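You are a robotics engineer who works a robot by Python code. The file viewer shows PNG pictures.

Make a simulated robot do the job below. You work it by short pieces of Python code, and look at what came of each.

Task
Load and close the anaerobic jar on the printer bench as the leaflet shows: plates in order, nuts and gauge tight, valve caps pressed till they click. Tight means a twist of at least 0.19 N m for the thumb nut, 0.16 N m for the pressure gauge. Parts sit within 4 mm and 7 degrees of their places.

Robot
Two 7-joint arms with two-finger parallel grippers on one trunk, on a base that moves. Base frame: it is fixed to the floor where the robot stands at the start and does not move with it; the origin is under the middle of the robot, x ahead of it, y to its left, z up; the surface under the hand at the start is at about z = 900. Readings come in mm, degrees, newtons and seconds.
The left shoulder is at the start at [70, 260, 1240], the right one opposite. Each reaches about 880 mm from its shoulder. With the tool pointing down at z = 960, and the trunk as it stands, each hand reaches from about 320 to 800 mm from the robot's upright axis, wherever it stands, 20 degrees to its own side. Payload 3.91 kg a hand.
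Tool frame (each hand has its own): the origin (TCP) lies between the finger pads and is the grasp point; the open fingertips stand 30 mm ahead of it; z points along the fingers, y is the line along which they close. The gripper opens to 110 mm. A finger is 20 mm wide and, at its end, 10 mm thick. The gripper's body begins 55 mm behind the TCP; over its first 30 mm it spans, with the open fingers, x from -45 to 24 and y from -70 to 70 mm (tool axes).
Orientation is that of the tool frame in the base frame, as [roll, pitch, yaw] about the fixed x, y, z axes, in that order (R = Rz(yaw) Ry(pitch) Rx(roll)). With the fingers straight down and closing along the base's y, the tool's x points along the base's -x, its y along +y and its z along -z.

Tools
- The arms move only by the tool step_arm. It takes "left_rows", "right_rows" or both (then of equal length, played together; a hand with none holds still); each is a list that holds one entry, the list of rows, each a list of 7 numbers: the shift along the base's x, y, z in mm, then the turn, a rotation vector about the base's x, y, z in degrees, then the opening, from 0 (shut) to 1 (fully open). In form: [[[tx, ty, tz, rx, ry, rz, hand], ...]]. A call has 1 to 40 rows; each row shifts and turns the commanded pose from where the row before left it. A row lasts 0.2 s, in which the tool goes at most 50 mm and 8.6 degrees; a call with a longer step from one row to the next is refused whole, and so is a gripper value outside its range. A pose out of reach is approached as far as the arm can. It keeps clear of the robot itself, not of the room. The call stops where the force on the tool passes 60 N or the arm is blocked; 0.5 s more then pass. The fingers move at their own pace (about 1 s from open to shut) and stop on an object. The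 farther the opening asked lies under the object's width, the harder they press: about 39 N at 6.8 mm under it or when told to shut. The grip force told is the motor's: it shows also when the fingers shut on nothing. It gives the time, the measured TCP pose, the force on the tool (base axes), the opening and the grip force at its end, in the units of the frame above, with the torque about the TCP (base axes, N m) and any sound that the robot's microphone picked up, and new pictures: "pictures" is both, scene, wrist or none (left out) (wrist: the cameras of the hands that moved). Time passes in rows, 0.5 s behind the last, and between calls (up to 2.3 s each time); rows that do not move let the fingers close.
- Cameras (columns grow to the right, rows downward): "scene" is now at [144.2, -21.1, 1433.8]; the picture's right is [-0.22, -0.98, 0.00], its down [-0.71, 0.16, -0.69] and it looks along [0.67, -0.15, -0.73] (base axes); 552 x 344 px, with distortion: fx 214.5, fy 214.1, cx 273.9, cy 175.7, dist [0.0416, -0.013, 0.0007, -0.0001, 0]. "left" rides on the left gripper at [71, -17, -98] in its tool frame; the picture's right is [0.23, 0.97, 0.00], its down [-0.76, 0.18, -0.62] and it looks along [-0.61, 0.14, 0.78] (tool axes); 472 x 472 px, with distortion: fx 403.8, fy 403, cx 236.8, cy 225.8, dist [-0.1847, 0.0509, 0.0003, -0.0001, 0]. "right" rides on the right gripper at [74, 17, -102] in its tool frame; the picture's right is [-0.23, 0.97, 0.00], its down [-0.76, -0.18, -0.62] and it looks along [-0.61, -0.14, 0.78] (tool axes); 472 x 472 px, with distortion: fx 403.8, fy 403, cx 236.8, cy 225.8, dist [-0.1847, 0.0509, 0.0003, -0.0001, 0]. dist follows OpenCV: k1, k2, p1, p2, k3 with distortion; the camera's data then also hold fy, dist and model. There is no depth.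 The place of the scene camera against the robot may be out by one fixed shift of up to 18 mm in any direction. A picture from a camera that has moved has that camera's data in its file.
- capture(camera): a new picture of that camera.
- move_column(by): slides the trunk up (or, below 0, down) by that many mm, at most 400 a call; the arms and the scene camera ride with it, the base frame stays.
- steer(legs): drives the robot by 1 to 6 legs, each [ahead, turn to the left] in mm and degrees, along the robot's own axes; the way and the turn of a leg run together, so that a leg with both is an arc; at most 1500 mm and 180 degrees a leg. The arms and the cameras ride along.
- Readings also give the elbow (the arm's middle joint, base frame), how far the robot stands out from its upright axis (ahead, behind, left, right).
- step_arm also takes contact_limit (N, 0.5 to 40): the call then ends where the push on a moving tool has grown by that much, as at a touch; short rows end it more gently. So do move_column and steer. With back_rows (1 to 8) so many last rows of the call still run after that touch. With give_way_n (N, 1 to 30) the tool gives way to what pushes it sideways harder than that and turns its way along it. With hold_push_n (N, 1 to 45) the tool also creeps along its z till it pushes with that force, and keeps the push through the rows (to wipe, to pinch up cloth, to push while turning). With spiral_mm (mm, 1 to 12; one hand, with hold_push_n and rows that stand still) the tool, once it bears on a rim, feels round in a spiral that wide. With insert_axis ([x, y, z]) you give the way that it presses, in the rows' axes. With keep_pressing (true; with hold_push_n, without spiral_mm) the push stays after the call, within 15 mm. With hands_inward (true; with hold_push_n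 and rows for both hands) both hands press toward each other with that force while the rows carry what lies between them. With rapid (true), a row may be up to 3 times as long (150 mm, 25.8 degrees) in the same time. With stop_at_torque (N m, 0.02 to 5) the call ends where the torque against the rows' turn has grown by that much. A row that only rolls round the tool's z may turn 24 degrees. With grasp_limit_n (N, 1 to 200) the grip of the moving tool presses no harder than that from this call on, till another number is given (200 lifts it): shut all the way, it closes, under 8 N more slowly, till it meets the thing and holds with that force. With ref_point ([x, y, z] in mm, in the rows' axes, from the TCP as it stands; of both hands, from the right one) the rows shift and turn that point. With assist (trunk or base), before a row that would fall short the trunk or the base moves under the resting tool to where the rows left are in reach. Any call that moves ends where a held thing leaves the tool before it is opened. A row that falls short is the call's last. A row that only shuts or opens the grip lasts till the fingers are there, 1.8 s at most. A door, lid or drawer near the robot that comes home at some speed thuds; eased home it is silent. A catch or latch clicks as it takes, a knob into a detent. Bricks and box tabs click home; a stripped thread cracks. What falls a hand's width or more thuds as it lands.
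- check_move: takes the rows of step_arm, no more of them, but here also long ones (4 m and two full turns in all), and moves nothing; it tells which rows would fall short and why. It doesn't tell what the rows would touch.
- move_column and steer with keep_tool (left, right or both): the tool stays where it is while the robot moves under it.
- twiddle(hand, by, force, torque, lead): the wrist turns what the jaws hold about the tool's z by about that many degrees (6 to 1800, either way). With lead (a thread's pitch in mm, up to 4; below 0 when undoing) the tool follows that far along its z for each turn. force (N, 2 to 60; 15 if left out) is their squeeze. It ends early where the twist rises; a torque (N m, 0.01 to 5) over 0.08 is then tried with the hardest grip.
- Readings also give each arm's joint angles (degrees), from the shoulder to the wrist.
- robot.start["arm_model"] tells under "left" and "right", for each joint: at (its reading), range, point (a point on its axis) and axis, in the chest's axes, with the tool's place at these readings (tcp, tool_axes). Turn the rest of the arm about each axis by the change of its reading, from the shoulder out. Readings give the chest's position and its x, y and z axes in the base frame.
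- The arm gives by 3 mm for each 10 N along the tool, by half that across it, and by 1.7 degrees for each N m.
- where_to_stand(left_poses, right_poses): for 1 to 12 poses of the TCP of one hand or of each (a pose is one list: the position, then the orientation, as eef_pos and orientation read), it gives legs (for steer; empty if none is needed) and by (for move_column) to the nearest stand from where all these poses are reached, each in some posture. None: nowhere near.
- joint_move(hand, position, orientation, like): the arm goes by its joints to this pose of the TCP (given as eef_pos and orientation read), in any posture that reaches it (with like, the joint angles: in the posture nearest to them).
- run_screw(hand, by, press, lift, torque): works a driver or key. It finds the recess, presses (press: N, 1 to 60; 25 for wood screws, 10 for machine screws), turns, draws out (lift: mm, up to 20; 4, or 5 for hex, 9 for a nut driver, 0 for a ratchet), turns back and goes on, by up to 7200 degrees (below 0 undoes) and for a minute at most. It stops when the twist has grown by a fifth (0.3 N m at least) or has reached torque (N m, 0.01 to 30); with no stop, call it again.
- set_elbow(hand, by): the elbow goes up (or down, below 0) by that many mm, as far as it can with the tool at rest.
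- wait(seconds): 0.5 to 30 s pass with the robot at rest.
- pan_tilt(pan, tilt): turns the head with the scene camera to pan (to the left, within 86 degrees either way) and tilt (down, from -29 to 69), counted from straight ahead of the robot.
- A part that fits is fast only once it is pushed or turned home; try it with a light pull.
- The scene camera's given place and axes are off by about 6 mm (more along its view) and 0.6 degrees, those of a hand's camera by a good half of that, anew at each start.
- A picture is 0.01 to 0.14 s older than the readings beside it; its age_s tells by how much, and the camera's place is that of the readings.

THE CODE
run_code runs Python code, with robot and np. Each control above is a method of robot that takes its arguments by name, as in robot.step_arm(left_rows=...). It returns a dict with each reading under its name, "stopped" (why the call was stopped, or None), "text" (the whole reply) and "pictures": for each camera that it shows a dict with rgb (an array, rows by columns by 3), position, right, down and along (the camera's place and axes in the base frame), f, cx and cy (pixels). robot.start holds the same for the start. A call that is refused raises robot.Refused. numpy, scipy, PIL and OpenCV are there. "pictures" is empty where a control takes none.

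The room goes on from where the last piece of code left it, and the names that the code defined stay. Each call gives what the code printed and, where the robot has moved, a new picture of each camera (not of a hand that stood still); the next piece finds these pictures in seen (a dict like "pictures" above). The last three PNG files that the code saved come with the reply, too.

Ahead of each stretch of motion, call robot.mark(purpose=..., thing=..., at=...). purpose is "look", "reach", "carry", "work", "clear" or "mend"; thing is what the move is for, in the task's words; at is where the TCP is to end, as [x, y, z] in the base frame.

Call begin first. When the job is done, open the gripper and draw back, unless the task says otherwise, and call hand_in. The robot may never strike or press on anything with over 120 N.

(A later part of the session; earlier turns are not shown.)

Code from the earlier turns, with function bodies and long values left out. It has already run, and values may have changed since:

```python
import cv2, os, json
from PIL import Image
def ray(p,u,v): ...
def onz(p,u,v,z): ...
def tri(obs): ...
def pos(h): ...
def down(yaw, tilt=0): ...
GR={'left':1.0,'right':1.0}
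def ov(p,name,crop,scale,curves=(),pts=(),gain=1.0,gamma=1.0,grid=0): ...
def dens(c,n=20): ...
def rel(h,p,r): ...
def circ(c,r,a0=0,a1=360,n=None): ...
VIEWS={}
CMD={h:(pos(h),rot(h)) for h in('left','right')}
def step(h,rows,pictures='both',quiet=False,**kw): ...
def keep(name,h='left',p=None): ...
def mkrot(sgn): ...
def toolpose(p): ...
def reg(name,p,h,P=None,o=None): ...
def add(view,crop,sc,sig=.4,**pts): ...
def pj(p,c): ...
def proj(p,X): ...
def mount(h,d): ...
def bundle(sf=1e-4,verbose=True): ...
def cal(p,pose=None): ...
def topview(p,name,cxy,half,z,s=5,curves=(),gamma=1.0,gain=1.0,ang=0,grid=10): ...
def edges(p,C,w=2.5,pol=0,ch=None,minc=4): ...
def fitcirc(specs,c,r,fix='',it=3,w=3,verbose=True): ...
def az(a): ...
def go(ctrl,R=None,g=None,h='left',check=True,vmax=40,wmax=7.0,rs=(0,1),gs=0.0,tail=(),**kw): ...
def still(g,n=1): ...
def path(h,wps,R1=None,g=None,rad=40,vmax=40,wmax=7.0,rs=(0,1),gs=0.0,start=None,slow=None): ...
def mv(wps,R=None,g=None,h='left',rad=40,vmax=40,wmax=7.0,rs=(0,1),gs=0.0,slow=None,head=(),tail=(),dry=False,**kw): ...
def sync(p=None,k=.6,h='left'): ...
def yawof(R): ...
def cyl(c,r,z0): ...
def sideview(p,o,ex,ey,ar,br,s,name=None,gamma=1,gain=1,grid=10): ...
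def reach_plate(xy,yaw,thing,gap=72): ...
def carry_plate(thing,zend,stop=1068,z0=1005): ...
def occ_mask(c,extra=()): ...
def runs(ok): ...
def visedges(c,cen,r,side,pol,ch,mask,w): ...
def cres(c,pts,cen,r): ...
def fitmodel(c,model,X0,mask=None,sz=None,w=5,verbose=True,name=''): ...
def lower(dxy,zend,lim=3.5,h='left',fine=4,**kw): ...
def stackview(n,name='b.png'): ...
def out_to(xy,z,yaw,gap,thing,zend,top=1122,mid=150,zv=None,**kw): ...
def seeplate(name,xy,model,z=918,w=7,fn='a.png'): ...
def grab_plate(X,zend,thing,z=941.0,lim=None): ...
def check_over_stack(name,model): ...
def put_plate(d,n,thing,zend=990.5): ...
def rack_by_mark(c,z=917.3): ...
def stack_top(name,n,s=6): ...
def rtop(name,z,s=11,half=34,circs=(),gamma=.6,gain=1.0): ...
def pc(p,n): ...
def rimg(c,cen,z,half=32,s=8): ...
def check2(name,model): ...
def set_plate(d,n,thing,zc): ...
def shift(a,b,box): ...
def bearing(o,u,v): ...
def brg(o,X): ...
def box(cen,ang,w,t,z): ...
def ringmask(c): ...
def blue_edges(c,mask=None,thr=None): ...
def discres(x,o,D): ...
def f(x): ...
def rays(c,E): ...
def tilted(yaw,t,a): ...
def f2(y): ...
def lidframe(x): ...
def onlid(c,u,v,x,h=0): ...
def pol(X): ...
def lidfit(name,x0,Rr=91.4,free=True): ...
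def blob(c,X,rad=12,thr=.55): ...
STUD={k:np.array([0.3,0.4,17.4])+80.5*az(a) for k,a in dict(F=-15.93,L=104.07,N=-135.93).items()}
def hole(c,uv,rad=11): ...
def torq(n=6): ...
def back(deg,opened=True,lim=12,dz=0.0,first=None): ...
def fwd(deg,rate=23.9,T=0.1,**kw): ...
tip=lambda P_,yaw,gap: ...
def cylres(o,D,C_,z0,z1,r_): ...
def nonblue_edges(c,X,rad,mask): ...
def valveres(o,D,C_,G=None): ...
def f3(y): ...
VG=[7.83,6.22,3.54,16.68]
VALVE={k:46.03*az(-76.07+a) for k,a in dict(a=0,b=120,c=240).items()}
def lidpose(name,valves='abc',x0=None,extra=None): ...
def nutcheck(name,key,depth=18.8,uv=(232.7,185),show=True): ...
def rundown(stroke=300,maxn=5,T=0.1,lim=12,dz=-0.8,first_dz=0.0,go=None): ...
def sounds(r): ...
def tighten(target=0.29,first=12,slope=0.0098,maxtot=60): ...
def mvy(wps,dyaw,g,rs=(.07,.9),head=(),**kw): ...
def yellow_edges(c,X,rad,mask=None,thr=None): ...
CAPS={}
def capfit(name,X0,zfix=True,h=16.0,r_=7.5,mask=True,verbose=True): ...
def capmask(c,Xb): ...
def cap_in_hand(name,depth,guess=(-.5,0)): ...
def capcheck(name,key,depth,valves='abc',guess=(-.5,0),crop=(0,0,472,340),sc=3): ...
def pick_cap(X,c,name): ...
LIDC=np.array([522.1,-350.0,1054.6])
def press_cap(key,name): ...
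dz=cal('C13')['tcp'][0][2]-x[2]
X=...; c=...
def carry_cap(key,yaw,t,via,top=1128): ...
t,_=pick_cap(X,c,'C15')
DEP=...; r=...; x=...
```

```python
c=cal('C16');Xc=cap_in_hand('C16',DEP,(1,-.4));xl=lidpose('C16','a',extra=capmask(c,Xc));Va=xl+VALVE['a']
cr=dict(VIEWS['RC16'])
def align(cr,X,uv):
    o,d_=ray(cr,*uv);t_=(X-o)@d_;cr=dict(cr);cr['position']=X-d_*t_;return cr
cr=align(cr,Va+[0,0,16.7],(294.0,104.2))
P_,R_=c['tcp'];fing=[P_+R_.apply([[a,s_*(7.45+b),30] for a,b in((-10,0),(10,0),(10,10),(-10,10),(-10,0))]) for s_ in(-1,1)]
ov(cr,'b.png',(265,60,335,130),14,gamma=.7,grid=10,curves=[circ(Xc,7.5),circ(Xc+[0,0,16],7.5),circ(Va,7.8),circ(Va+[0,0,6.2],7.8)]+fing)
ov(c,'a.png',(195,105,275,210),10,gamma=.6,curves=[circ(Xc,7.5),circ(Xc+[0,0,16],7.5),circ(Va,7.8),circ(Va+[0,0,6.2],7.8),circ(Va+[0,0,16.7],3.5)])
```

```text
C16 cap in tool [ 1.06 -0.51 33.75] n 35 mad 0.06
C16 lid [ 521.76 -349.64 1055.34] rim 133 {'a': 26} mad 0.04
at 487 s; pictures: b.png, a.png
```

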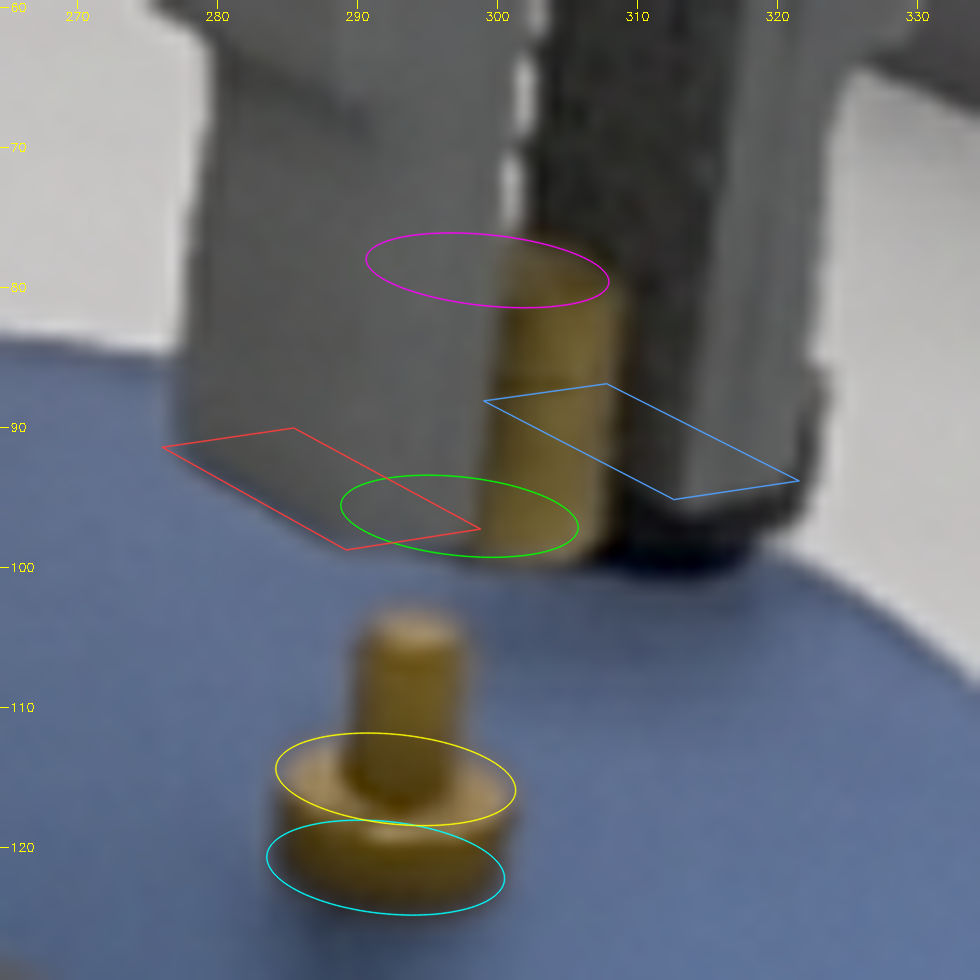

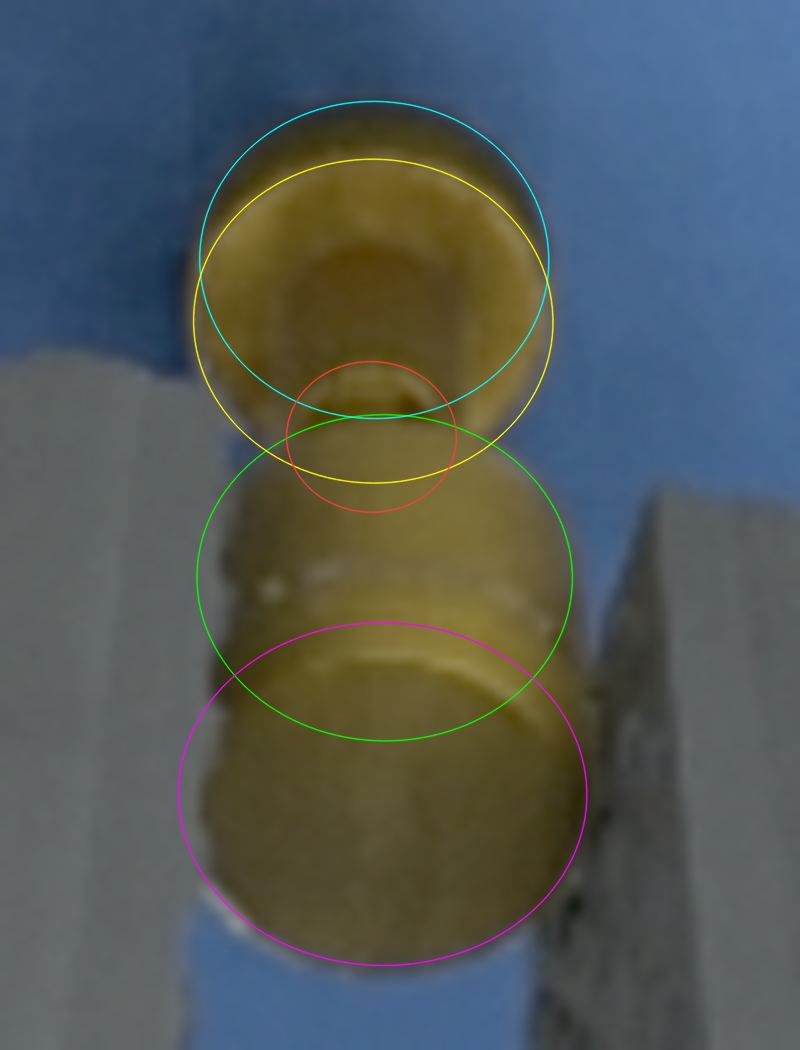

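```python
r=step('left',[[-0.45,2.5,-3.2,0,0,0,0],[0,0,-2.2,0,0,0,0]],pictures='wrist')
e,x=capcheck('C17','a',DEP,valves='a',guess=(1,-.4),crop=(195,105,275,210),sc=9)
c=cal('C17');Xc=cap_in_hand('C17',DEP,(1,-.4));Va=x+VALVE['a']
keep('RC17','right');cr=align(dict(VIEWS['RC17']),Va+[0,0,16.7],(294.0,104.2))
P_,R_=c['tcp'];fing=[P_+R_.apply([[a,s_*(7.45+b),30] for a,b in((-10,0),(10,0),(10,10),(-10,10),(-10,0))]) for s_ in(-1,1)]
ov(cr,'b.png',(265,60,335,130),14,gamma=.7,grid=10,curves=[circ(Xc,7.5),circ(Xc+[0,0,16],7.5),circ(Va,7.8),circ(Va+[0,0,6.2],7.8)]+fing)
```

```text
t=487.6 stopped=None
 left: pos [531.7, -394.9, 1107.4] ori [179.8, 0.3, 71.2] F [-0.7, -0.6, 0.5] T [0.01, 0.03, 0.02] gap 14.9 gf 39.1 q [101.3, 0.5, -114.0, 77.7, -68.7, 15.8, 102.3]
 chest [95.3, -38.1, 1380.8] base [95.4, -36.2, -43.1]
  >> left joints allow a turn about the tool's z of: [290.0, -70.0]
  cmd [ 531.79 -393.47 1104.13] meas-cmd [-0.09 -1.43  3.27] rot [-0.35 -0.09  0.2 ]
C17 cap in tool [ 1.09 -0.48 33.75] n 32 mad 0.08
C17 lid [ 521.97 -349.61 1054.43] rim 130 {} mad 0.02
cap base - valve tip [-0.35  0.19  2.65] tcp-lid z 53.08755139713821
C17 cap in tool [ 1.09 -0.48 33.75] n 32 mad 0.08
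at 488 s; pictures: scene, left, a.png, b.png
```

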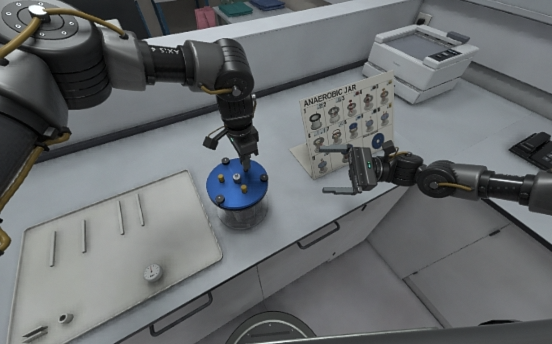

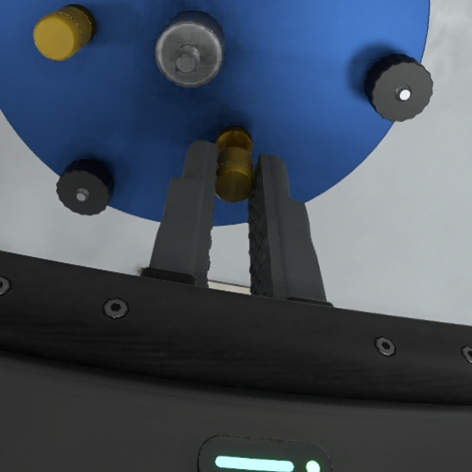

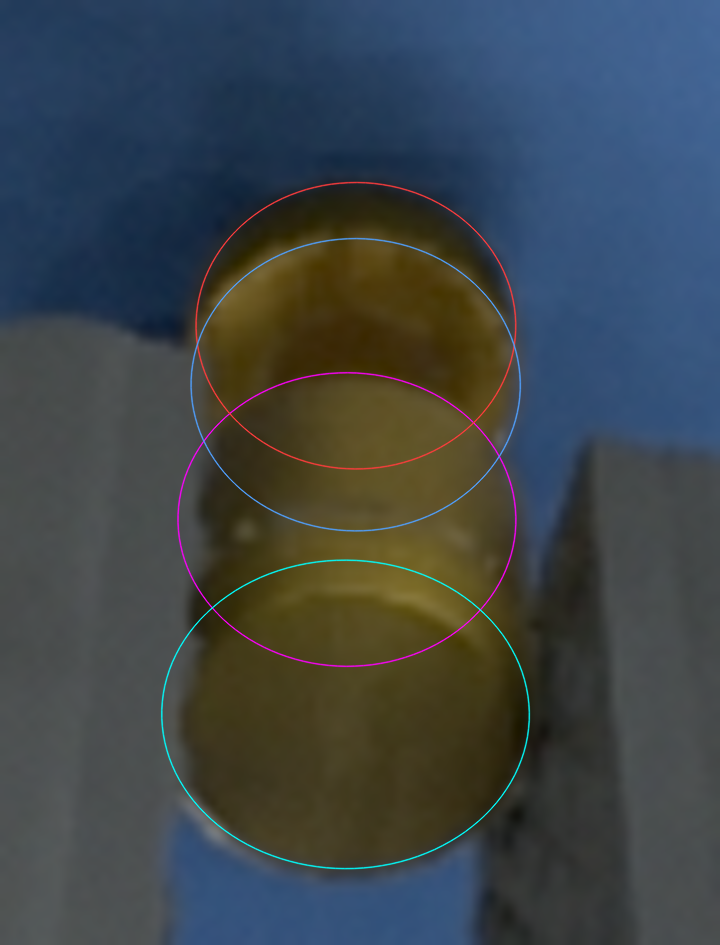

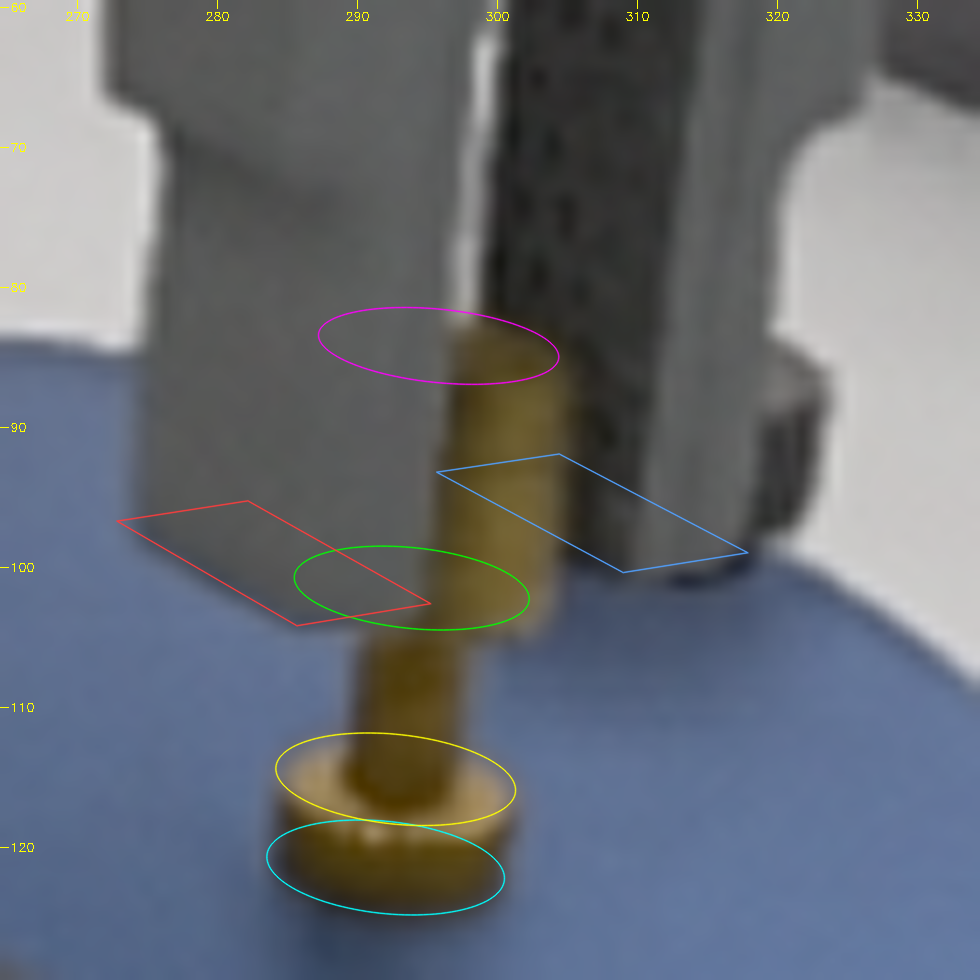

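```python
rows=[[0.05,0.55,-1.0,0,0,0,0]]+[[0,0,-1.5,0,0,0,0]]*2+[[0,0,-2.5,0,0,0,0]]*2+[[0,0,-1.5,0,0,0,0]]*4
r=step('left',rows,contact_limit=3.5,pictures='wrist');print(sounds(r))
e,x=capcheck('C18','a',DEP,valves='',guess=(1,-.4),crop=(195,105,275,210),sc=8)
def press_cap(key,name):
    V_=LIDC+VALVE[key];CMD['left']=(np.array([*CMD['left'][0][:2],pos('left')[2]-.5]),CMD['left'][1])
    robot.mark(purpose='work',thing='valve cap',at=[float(V_[0]),float(V_[1]),float(pos('left')[2]-1.5)])
    r=step('left',[[0,0,-1.2,0,0,0,0]]*5,contact_limit=20,pictures=None);print(sounds(r))
    keep(name);x=lidpose(name,'');print('tcp-lid',cal(name)['tcp'][0][2]-x[2])
    if 'snap' not in r['text'] and 'click' not in r['text']: return False
    up=float(np.clip((r['left_wrist_force'][2]+2.2)*.47,2,6.5))
    r=step('left',[[0,0,up*.45,0,0,0,0],[0,0,up*.35,0,0,0,0],[0,0,up*.2,0,0,0,0],[0,0,0,0,0,0,0],[0,0,0,0,0,0,0]],pictures=None);print(sounds(r),r.get('left_mean force'))
    keep(name+'p');x=lidpose(name+'p','');print('tcp-lid',cal(name+'p')['tcp'][0][2]-x[2]);return True
if e[2]<-7 and 'snap' not in r['text']: print(press_cap('a','C19'))
keep('RC19','right');ov(VIEWS['RC19'],'b.png',(265,70,335,140),12,gamma=.7,grid=10)
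```

```text
t=489.8 stopped=stopped in row 9 (left hand): the force on the tool changed by as much as was asked; the commanded pose now lies on the row's line, as far along as the tool got
 left: pos [531.6, -394.0, 1096.6] ori [179.8, 0.3, 71.2] F [0.8, -0.1, 1.2] T [0.01, -0.01, -0.01] gap 14.9 gf 39.5 q [100.1, 0.5, -114.3, 77.3, -68.2, 14.9, 102.1]
 chest [95.2, -38.2, 1380.8] base [95.4, -36.2, -43.1]
  >> left joints allow a turn about the tool's z of: [290.0, -70.0]
  >> stopped in row 9 (left hand): the force on the tool changed by as much as was asked; the commanded pose now lies on the row's line, as far along as the tool got
  cmd [ 531.84 -392.92 1089.13] meas-cmd [-0.24 -1.08  7.47] rot [-0.35 -0.09  0.2 ]
["stopped in row 9 (left hand): the force on the tool changed by as much as was asked; the commanded pose now lies on the row's line, as far along as the tool got"]
C18 cap in tool [ 1.09 -0.38 33.75] n 29 mad 0.09
C18 lid [ 521.43 -349.24 1054.44] rim 132 {} mad 0.02
cap base - valve tip [-0.2   0.97 -9.22] tcp-lid z 41.21221784053819
t=491.2 stopped=None
 left: pos [532.5, -394.6, 1094.8] ori [179.6, 0.3, 71.3] F [1.6, -1.4, 9.1] T [0.01, -0.04, -0.02] gap 14.9 gf 39.3 q [99.9, 0.5, -114.3, 77.4, -68.1, 14.4, 102.1]
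 chest [94.6, -38.2, 1380.9] base [95.4, -36.2, -43.1]
  >> left joints allow a turn about the tool's z of: [290.0, -70.0]
  >> heard: snap
  cmd [ 531.84 -392.92 1090.1 ] meas-cmd [ 0.66 -1.68  4.7 ] rot [-0.41 -0.28  0.3 ]
['heard: snap']
C19 lid [ 522.66 -350.43 1054.79] rim 132 {} mad 0.02
tcp-lid 40.00317075836392
t=492.3 stopped=None
 left: pos [532.5, -394.7, 1094.8] ori [179.6, 0.0, 71.2] F [2.3, -1.9, -2.1] T [0.0, -0.05, 0.0] gap 14.9 gf 38.4 q [100.0, 0.4, -114.2, 77.4, -68.3, 14.6, 102.1]
 chest [95.3, -37.1, 1381.4] base [95.4, -36.2, -43.1]
  >> left joints allow a turn about the tool's z of: [290.0, -70.0]
  cmd [ 531.84 -392.92 1095.41] meas-cmd [ 0.66 -1.78 -0.61] rot [-0.13 -0.38  0.2 ]
[] [1.27, -1.17, -1.08]
C19p lid [ 521.93 -349.77 1054.73] rim 133 {} mad 0.02
tcp-lid 40.021967429444885
True
at 492 s; pictures: scene, left, a.png, b.png
```

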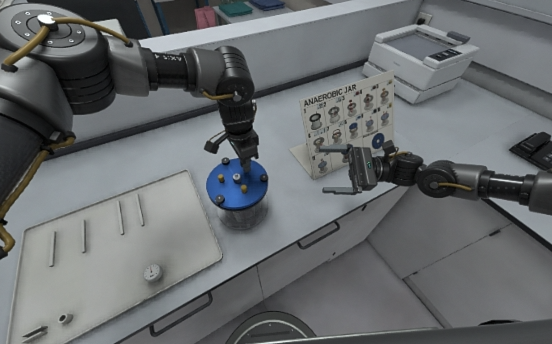

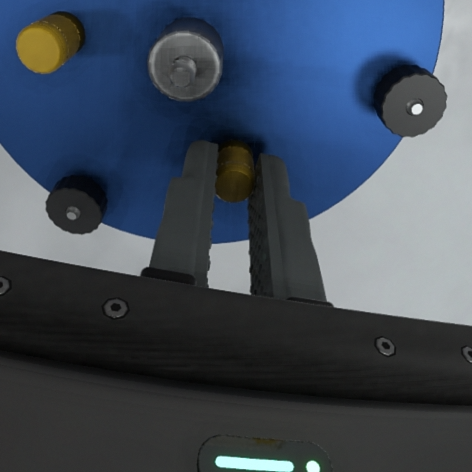

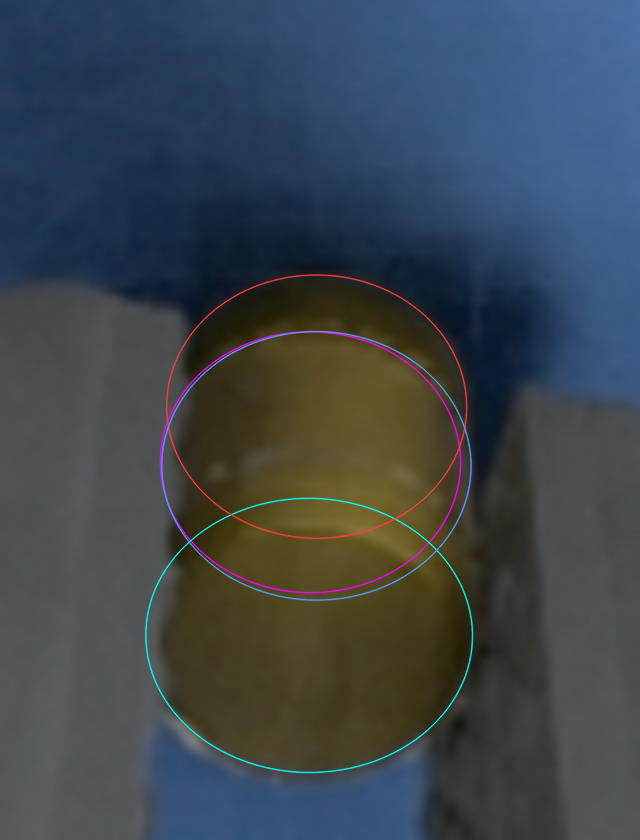

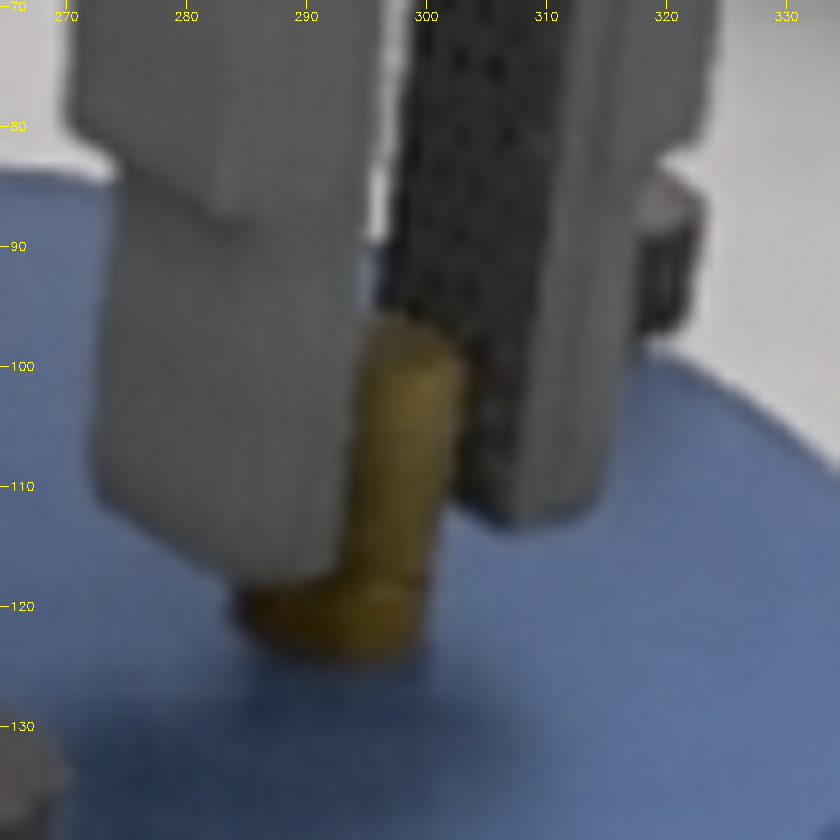

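```python
GA=np.array([539.2,-31.1,934.7])
ims=[]
for n in('N1','N17','L10','L24','RG8','RN16'):
    cc=cal(n) if VIEWS[n]['h']=='left' else VIEWS[n];u,v=proj(cc,GA-[0,0,12])[0];dist=np.linalg.norm(GA-np.array(cc['position']));hw=int(38*400/dist);print(n,round(u),round(v),round(dist))
    x0,y0=int(np.clip(u-hw,0,472-2*hw)),int(np.clip(v-hw,0,472-2*hw))
    im=ov(cc,None,(x0,y0,x0+2*hw,y0+2*hw),450/(2*hw),gamma=.9,curves=[circ(GA,22.5),circ(GA-[0,0,20],22.5)] if VIEWS[n]['h']=='left' else []);ims.append(cv2.resize(im,(450,450)))
Image.fromarray(np.vstack([np.hstack(ims[:3]),np.hstack(ims[3:])])).save('a.png')
```

```text
N1 266 262 194
N17 435 240 396
L10 254 221 325
L24 471 167 191
RG8 105 132 684
RN16 104 133 685
at 492 s; pictures: a.png
```

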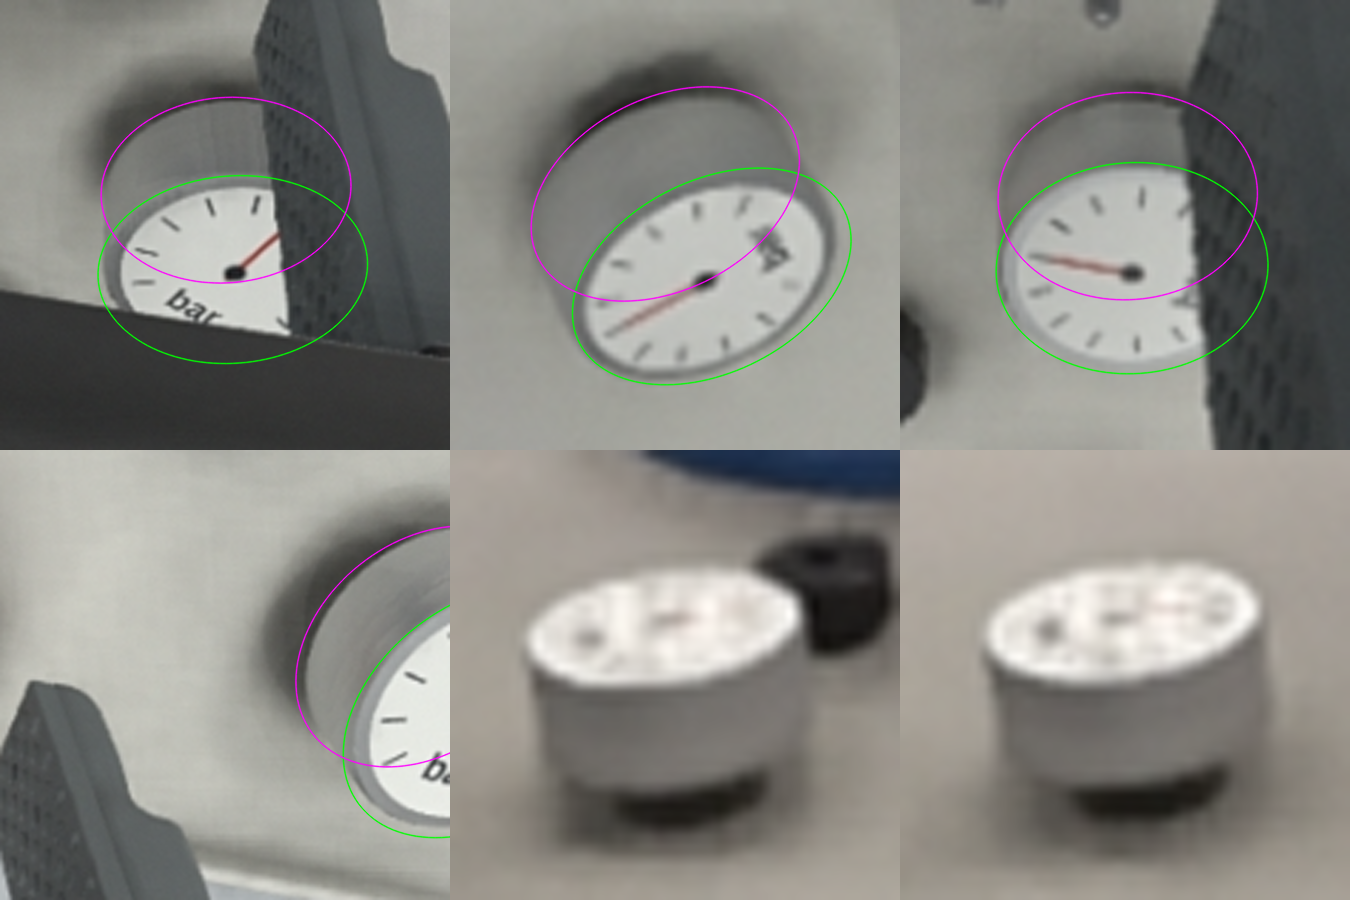

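```python
robot.mark(purpose='reach',thing='pressure gauge',at=[539.2,-31.1,946.5])
p0=CMD['left'][0];y0=yawof(CMD['left'][1])
wp=[[p0[0],p0[1],1128],[536,-225,1124],[GA[0]-.5,GA[1]-.5,1020],[GA[0]-.5,GA[1]-.5,978]]
GR['left']=27/110
r=mv(wp,down(270),g=58/110,head=[[0,0,0,0,0,0,27/110]]*2,rad=[12,55,36],gs=.15,rs=(.1,.9),slow=(15,20,14),pictures='wrist')
keep('M1');c=cal('M1')
ov(c,'a.png',(140,60,330,250),5,gamma=.9,curves=[circ(GA,22),circ(GA-[0,0,20],22)],grid=10)
keep('RM1','right');ov(VIEWS['RM1'],'b.png',(130,20,370,200),5,gamma=.7,grid=10)
```

```text
t=496.1 stopped=None
 left: pos [538.6, -32.3, 977.9] ori [179.9, 0.3, 90.0] F [0.4, -0.4, -0.3] T [0.0, 0.0, 0.01] gap 57.8 gf 0.0 q [85.2, 47.8, -123.4, 134.4, -63.9, -27.6, 124.4]
 chest [95.6, -36.6, 1382.5] base [95.4, -36.2, -43.1]
  >> left joints allow a turn about the tool's z of: [290.0, -40.0]
  cmd [538.7 -31.6 978. ] meas-cmd [-0.1 -0.7 -0.1] rot [-0.3 -0.1  0. ]
at 496 s; pictures: scene, left, a.png, b.png
```

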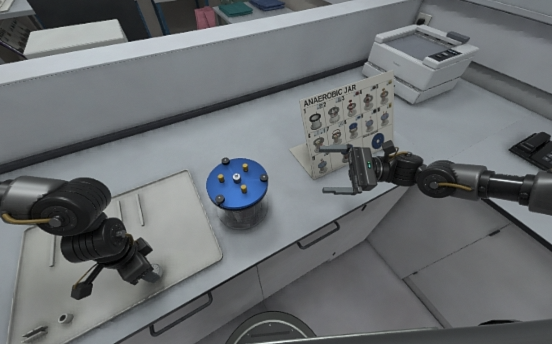

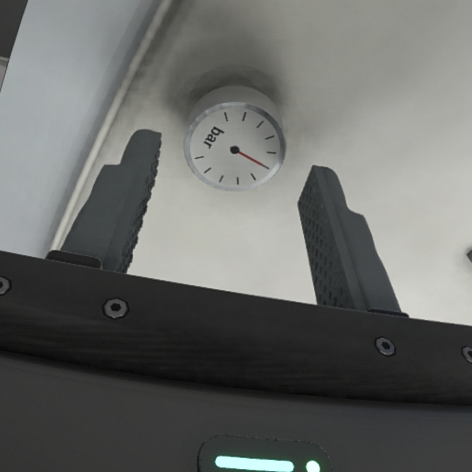

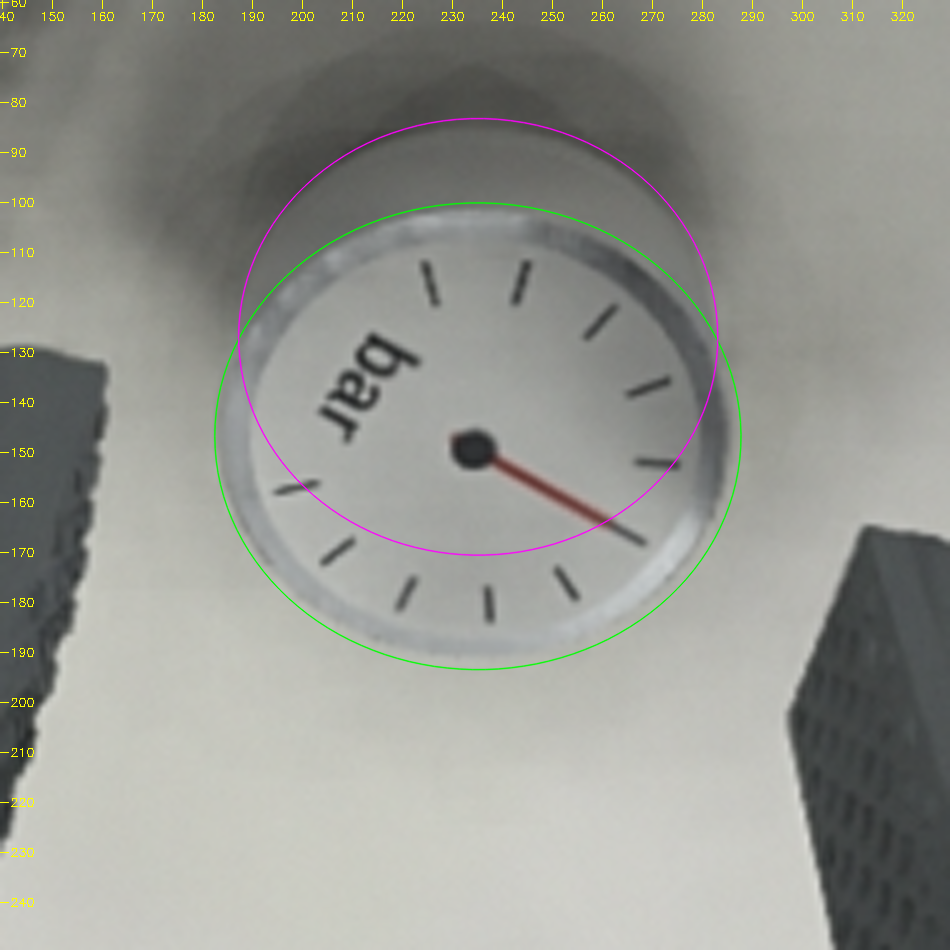

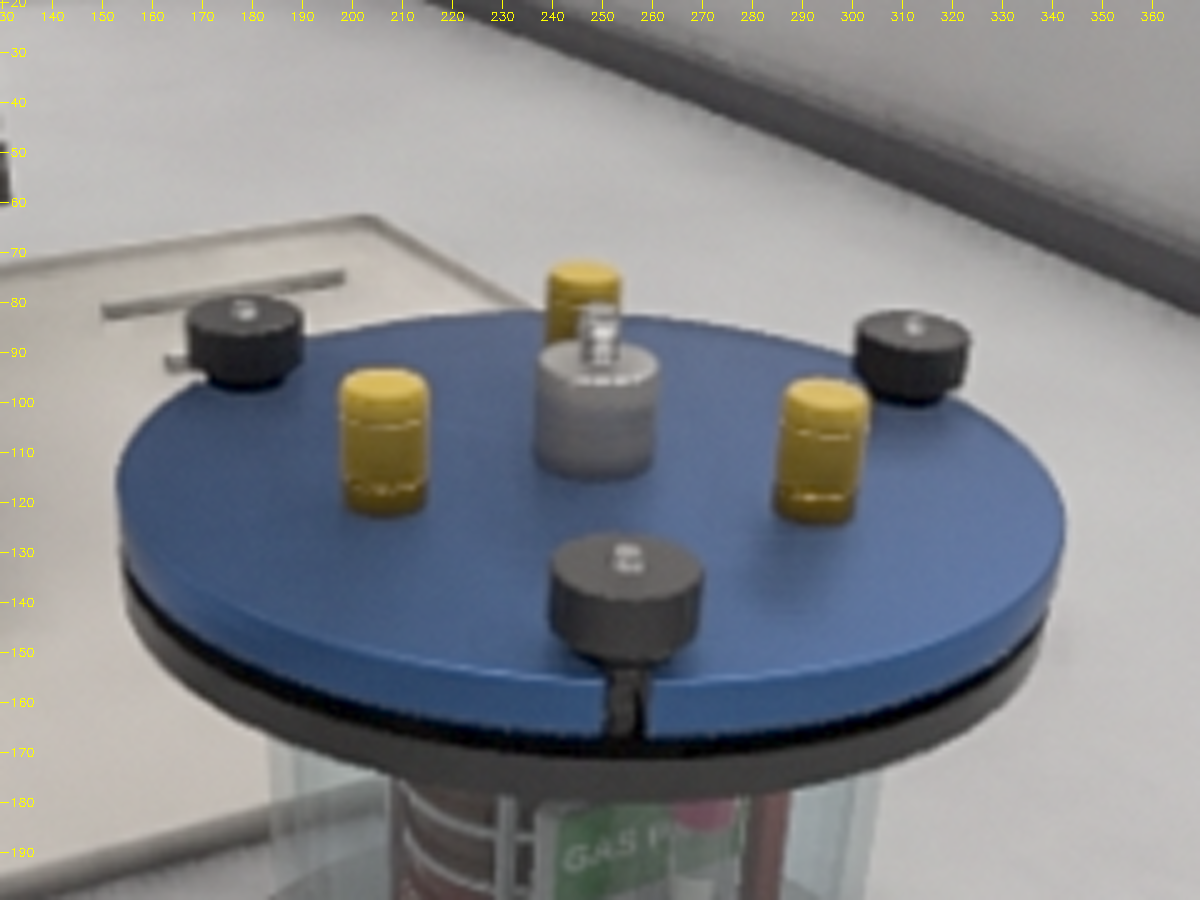

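```python
hs=[]
for n in('M1','N1','N17','L10'):
    cc=cal(n);hs.append((cc,*hole(cc,proj(cc,GA)[0],7 if n in('M1','N1') else 4)));print(n,hs[-1][1:])
HB,res=tri(hs);print(HB,res,tri(hs[:2]))
c=cal('M1');X=onz(c,*hs[0][1:],HB[2]);dv=X-c['tcp'][0];print(X,dv, 'width',np.linalg.norm(onz(c,183.8,146,934)-onz(c,285.2,146,934)))
D_=c['tcp'][0][2]-947.0;g_=55/110
rows=[[dv[0]*.85,dv[1]*.85,-5,0,0,0,g_],[0,0,-(D_-10)/2,0,0,0,g_],[0,0,-(D_-10)/2,0,0,0,g_],[0,0,-5,0,0,0,g_]]
r=step('left',[[float(v) for v in q_] for q_ in rows],pictures='wrist')
keep('M2');c=cal('M2');h_=hole(c,proj(c,X)[0],8);X2=onz(c,*h_,HB[2]);t=c['tcp'][1].inv().apply(X2-c['tcp'][0]);print('hub',h_,X2,'in tool',t)
ov(c,'a.png',(140,100,330,290),5,gamma=.9,curves=[circ(X2-[0,0,.7],21.2),circ(X2-[0,0,20.7],21.2)],grid=10)
```

```text
M1 (np.float64(235.06428773718494), np.float64(149.90179835740582))
N1 (np.float64(268.65851116016677), np.float64(277.6949350012264))
N17 (np.float64(438.4932432432432), np.float64(249.10405405405405))
L10 (np.float64(254.7399514899515), np.float64(230.43641718641717))
[539.72 -31.32 934.33] [0.5, 0.43, 0.57, 0.63] (array([539.34, -31.81, 933.36]), [0.06, 0.06])
[539.22 -31.24 934.33] [  0.26   1.56 -43.63] width 42.41064733558494
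t=497.4 stopped=None
 left: pos [540.1, -32.8, 947.2] ori [179.9, 0.3, 90.0] F [-0.6, 0.9, 0.7] T [-0.01, -0.01, 0.0] gap 54.6 gf 0.0 q [80.1, 47.5, -123.1, 129.7, -60.6, -30.3, 119.4]
 chest [95.9, -36.5, 1382.5] base [95.4, -36.2, -43.1]
  >> left joints allow a turn about the tool's z of: [290.0, -50.0]
  cmd [538.92 -30.27 947.04] meas-cmd [ 1.18 -2.53  0.16] rot [-0.3 -0.1  0. ]
hub [233.18 189.58] [539.86 -30.63 934.33] in tool [ 2.11 -0.53 12.6 ]
at 497 s; pictures: scene, left, a.png
```

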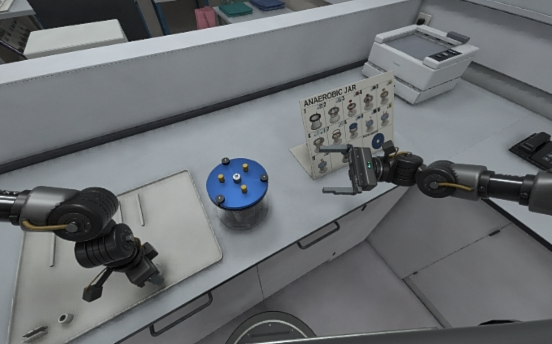

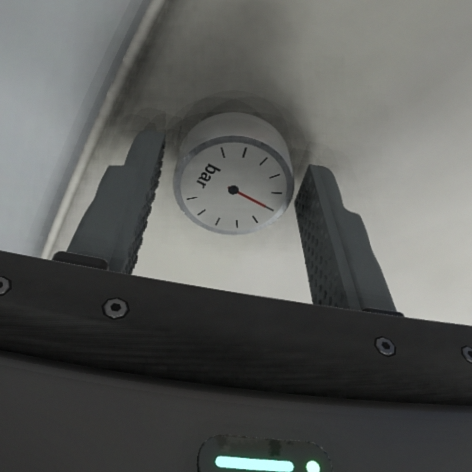

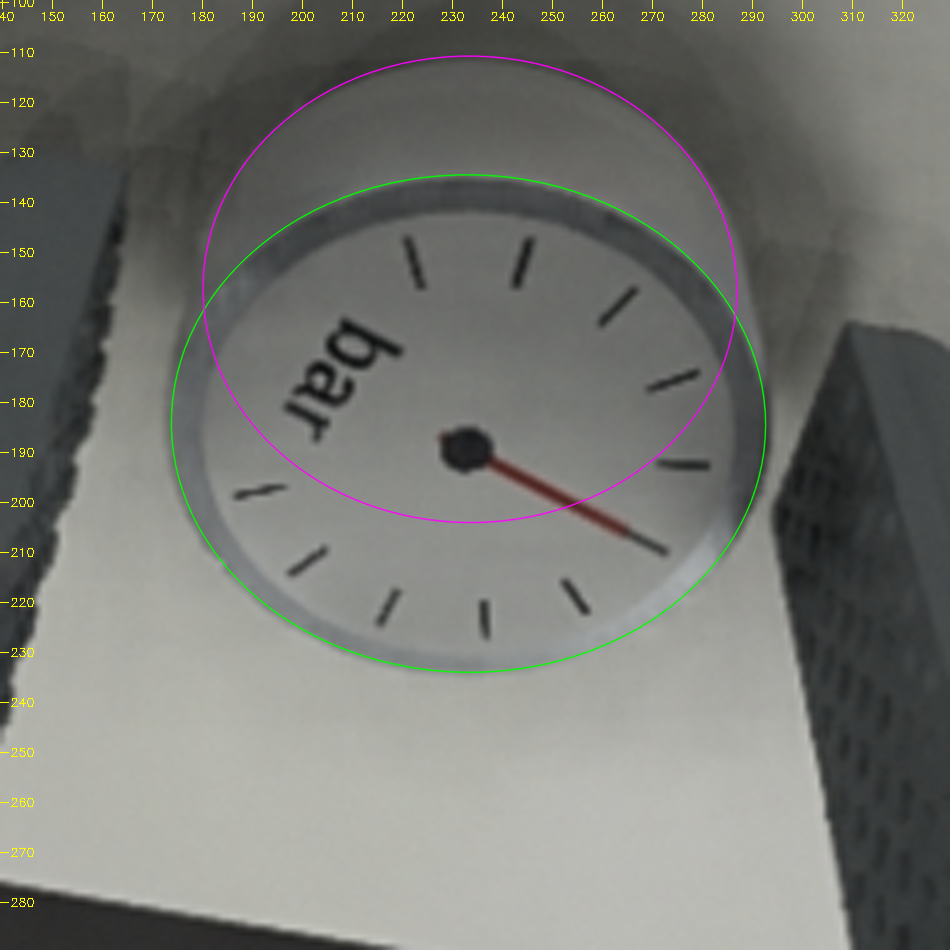

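```python
r=step('left',[[-0.4,1.5,0,0,0,0,52/110],[0,0,0,0,0,0,0.0],[0,0,0,0,0,0,0.0],[0,0,0,0,0,0,0.0]],pictures='wrist',grasp_limit_n=30)
keep('M3');c=cal('M3');h_=hole(c,(233,191),9);X2=onz(c,*h_,934.0);t=c['tcp'][1].inv().apply(X2-c['tcp'][0]);print('hub',h_,X2,'in tool',t)
ov(c,'a.png',(140,100,330,290),5,gamma=.9,curves=[circ(X2-[0,0,.7],21.2),circ(X2-[0,0,20.7],21.2)],grid=10)
```

```text
t=498.6 stopped=None
 left: pos [539.3, -30.4, 947.4] ori [179.9, 0.3, 90.0] F [-0.8, 0.3, 1.3] T [0.0, 0.03, 0.01] gap 42.7 gf 27.0 q [80.1, 47.8, -123.2, 130.0, -60.7, -30.5, 119.5]
 chest [95.8, -36.3, 1382.5] base [95.4, -36.2, -43.1]
  >> left joints allow a turn about the tool's z of: [290.0, -50.0]
  cmd [538.52 -28.77 947.04] meas-cmd [ 0.78 -1.63  0.36] rot [-0.3 -0.1  0. ]
hub [232.69 195.79] [540.14 -31.6  934.  ] in tool [-1.07  0.02 13.41]
at 499 s; pictures: scene, left, a.png
```

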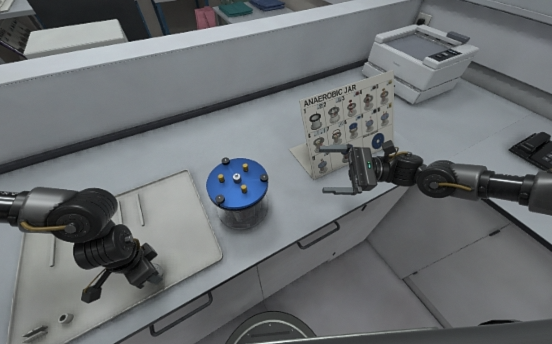

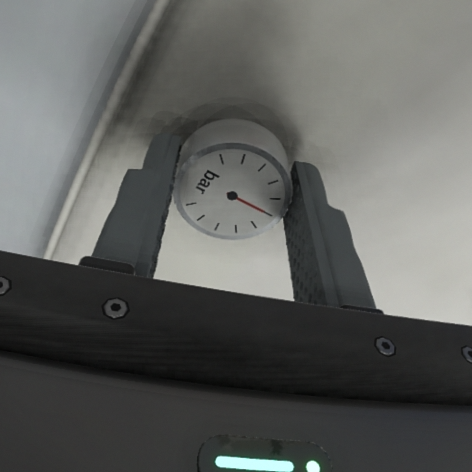

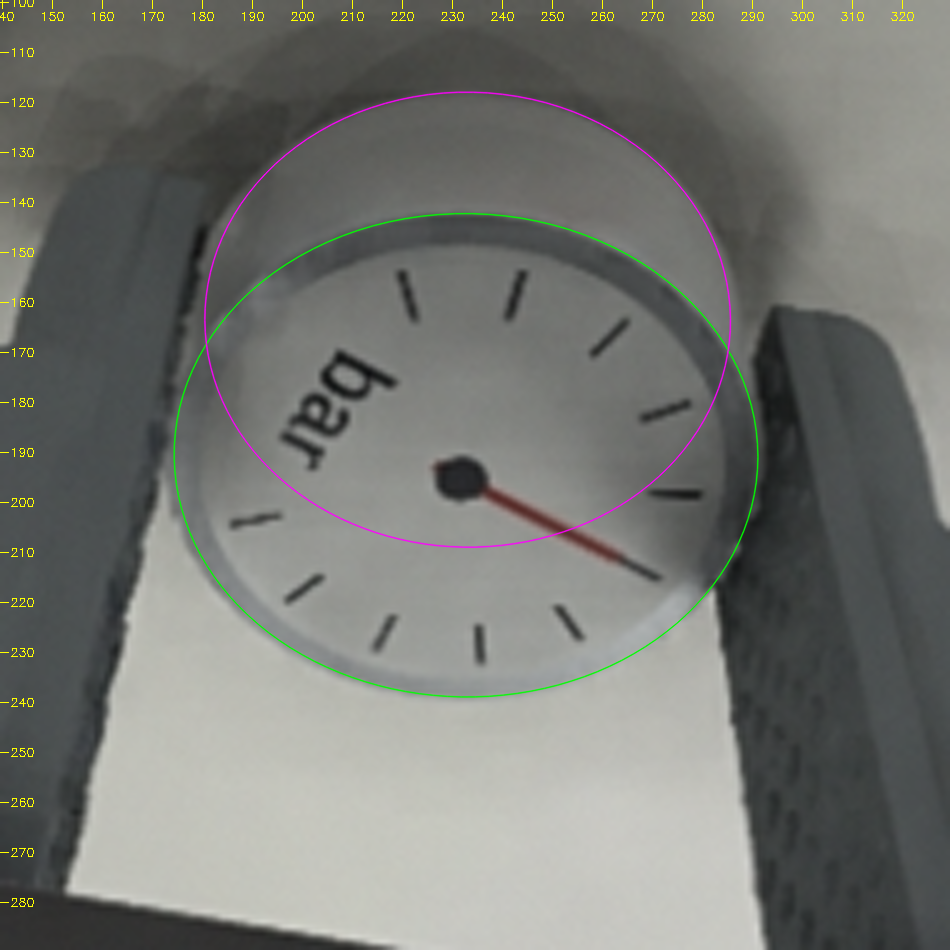

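```python
robot.mark(purpose='carry',thing='pressure gauge',at=[float(LIDC[0]),float(LIDC[1]),1120.])
p0=CMD['left'][0];T=LIDC[:2]-0.9*az(290)[:2]+[-.6,.3]
wp=[[p0[0],p0[1],995],[530,-200,1148],[*T,1148],[*T,1135]]
r=mv(wp,down(290),g=0.0,rad=[35,55,12],vmax=34,rs=(.1,.85),slow=(12,24,10),pictures='wrist')
def gaugecheck(name,depth=13.2,crop=(0,0,472,340),sc=3):
    keep(name);c=cal(name);P_,R_=c['tcp'];h_=hole(c,(232.7,195.8),9);Xg=onz(c,*h_,P_[2]-depth)
    m=np.zeros((472,472),np.uint8);cv2.fillConvexPoly(m,cv2.convexHull(np.round(proj(c,np.vstack([circ(Xg,23),circ(Xg-[0,0,22],23)]))).astype(np.int32)),1)
    x=lidpose(name,'',extra=m);e=Xg-[0,0,29.7]-(x+[0,0,30]);print('hub',h_,'in tool',R_.inv().apply(Xg-P_),'socket - stub tip',e,'tcp-lid',P_-x)
    ov(c,'a.png',crop,sc,gamma=.7,curves=[circ(x,91.4),circ(Xg-[0,0,.7],21.3),circ(Xg-[0,0,20.7],21.3),circ(x+[0,0,20],11.5),circ(x,11.5)]+[circ(x+v+[0,0,22.4],7.3) for v in VALVE.values()]+[circ(x+v,2.3) for v in STUD.values()]);return e,x,Xg
e,x,Xg=gaugecheck('M4')
keep('RM4','right');ov(VIEWS['RM4'],'b.png',(200,20,300,120),9,gamma=.7,grid=10)
```

```text
t=502.6 stopped=None
 left: pos [520.8, -349.0, 1135.2] ori [179.6, 0.2, 110.0] F [0.1, -0.9, -0.9] T [0.0, -0.03, -0.03] gap 42.7 gf 27.0 q [105.4, 6.7, -111.4, 92.8, -69.9, 14.0, 149.0]
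 chest [95.2, -36.8, 1380.4] base [95.4, -36.2, -43.1]
  >> left joints allow a turn about the tool's z of: [330.0, -20.0]
  cmd [ 521.19 -348.85 1135.  ] meas-cmd [-0.39 -0.15  0.2 ] rot [-0.05 -0.44  0.  ]
M4 lid [ 520.65 -349.23 1055.65] rim 184 {} mad 0.03
hub [232.51 195.75] in tool [-0.93 -0.08 13.2 ] socket - stub tip [ 0.87 -1.43  7.04] tcp-lid [ 0.53 -0.51 79.94]
at 503 s; pictures: scene, left, a.png, b.png
```

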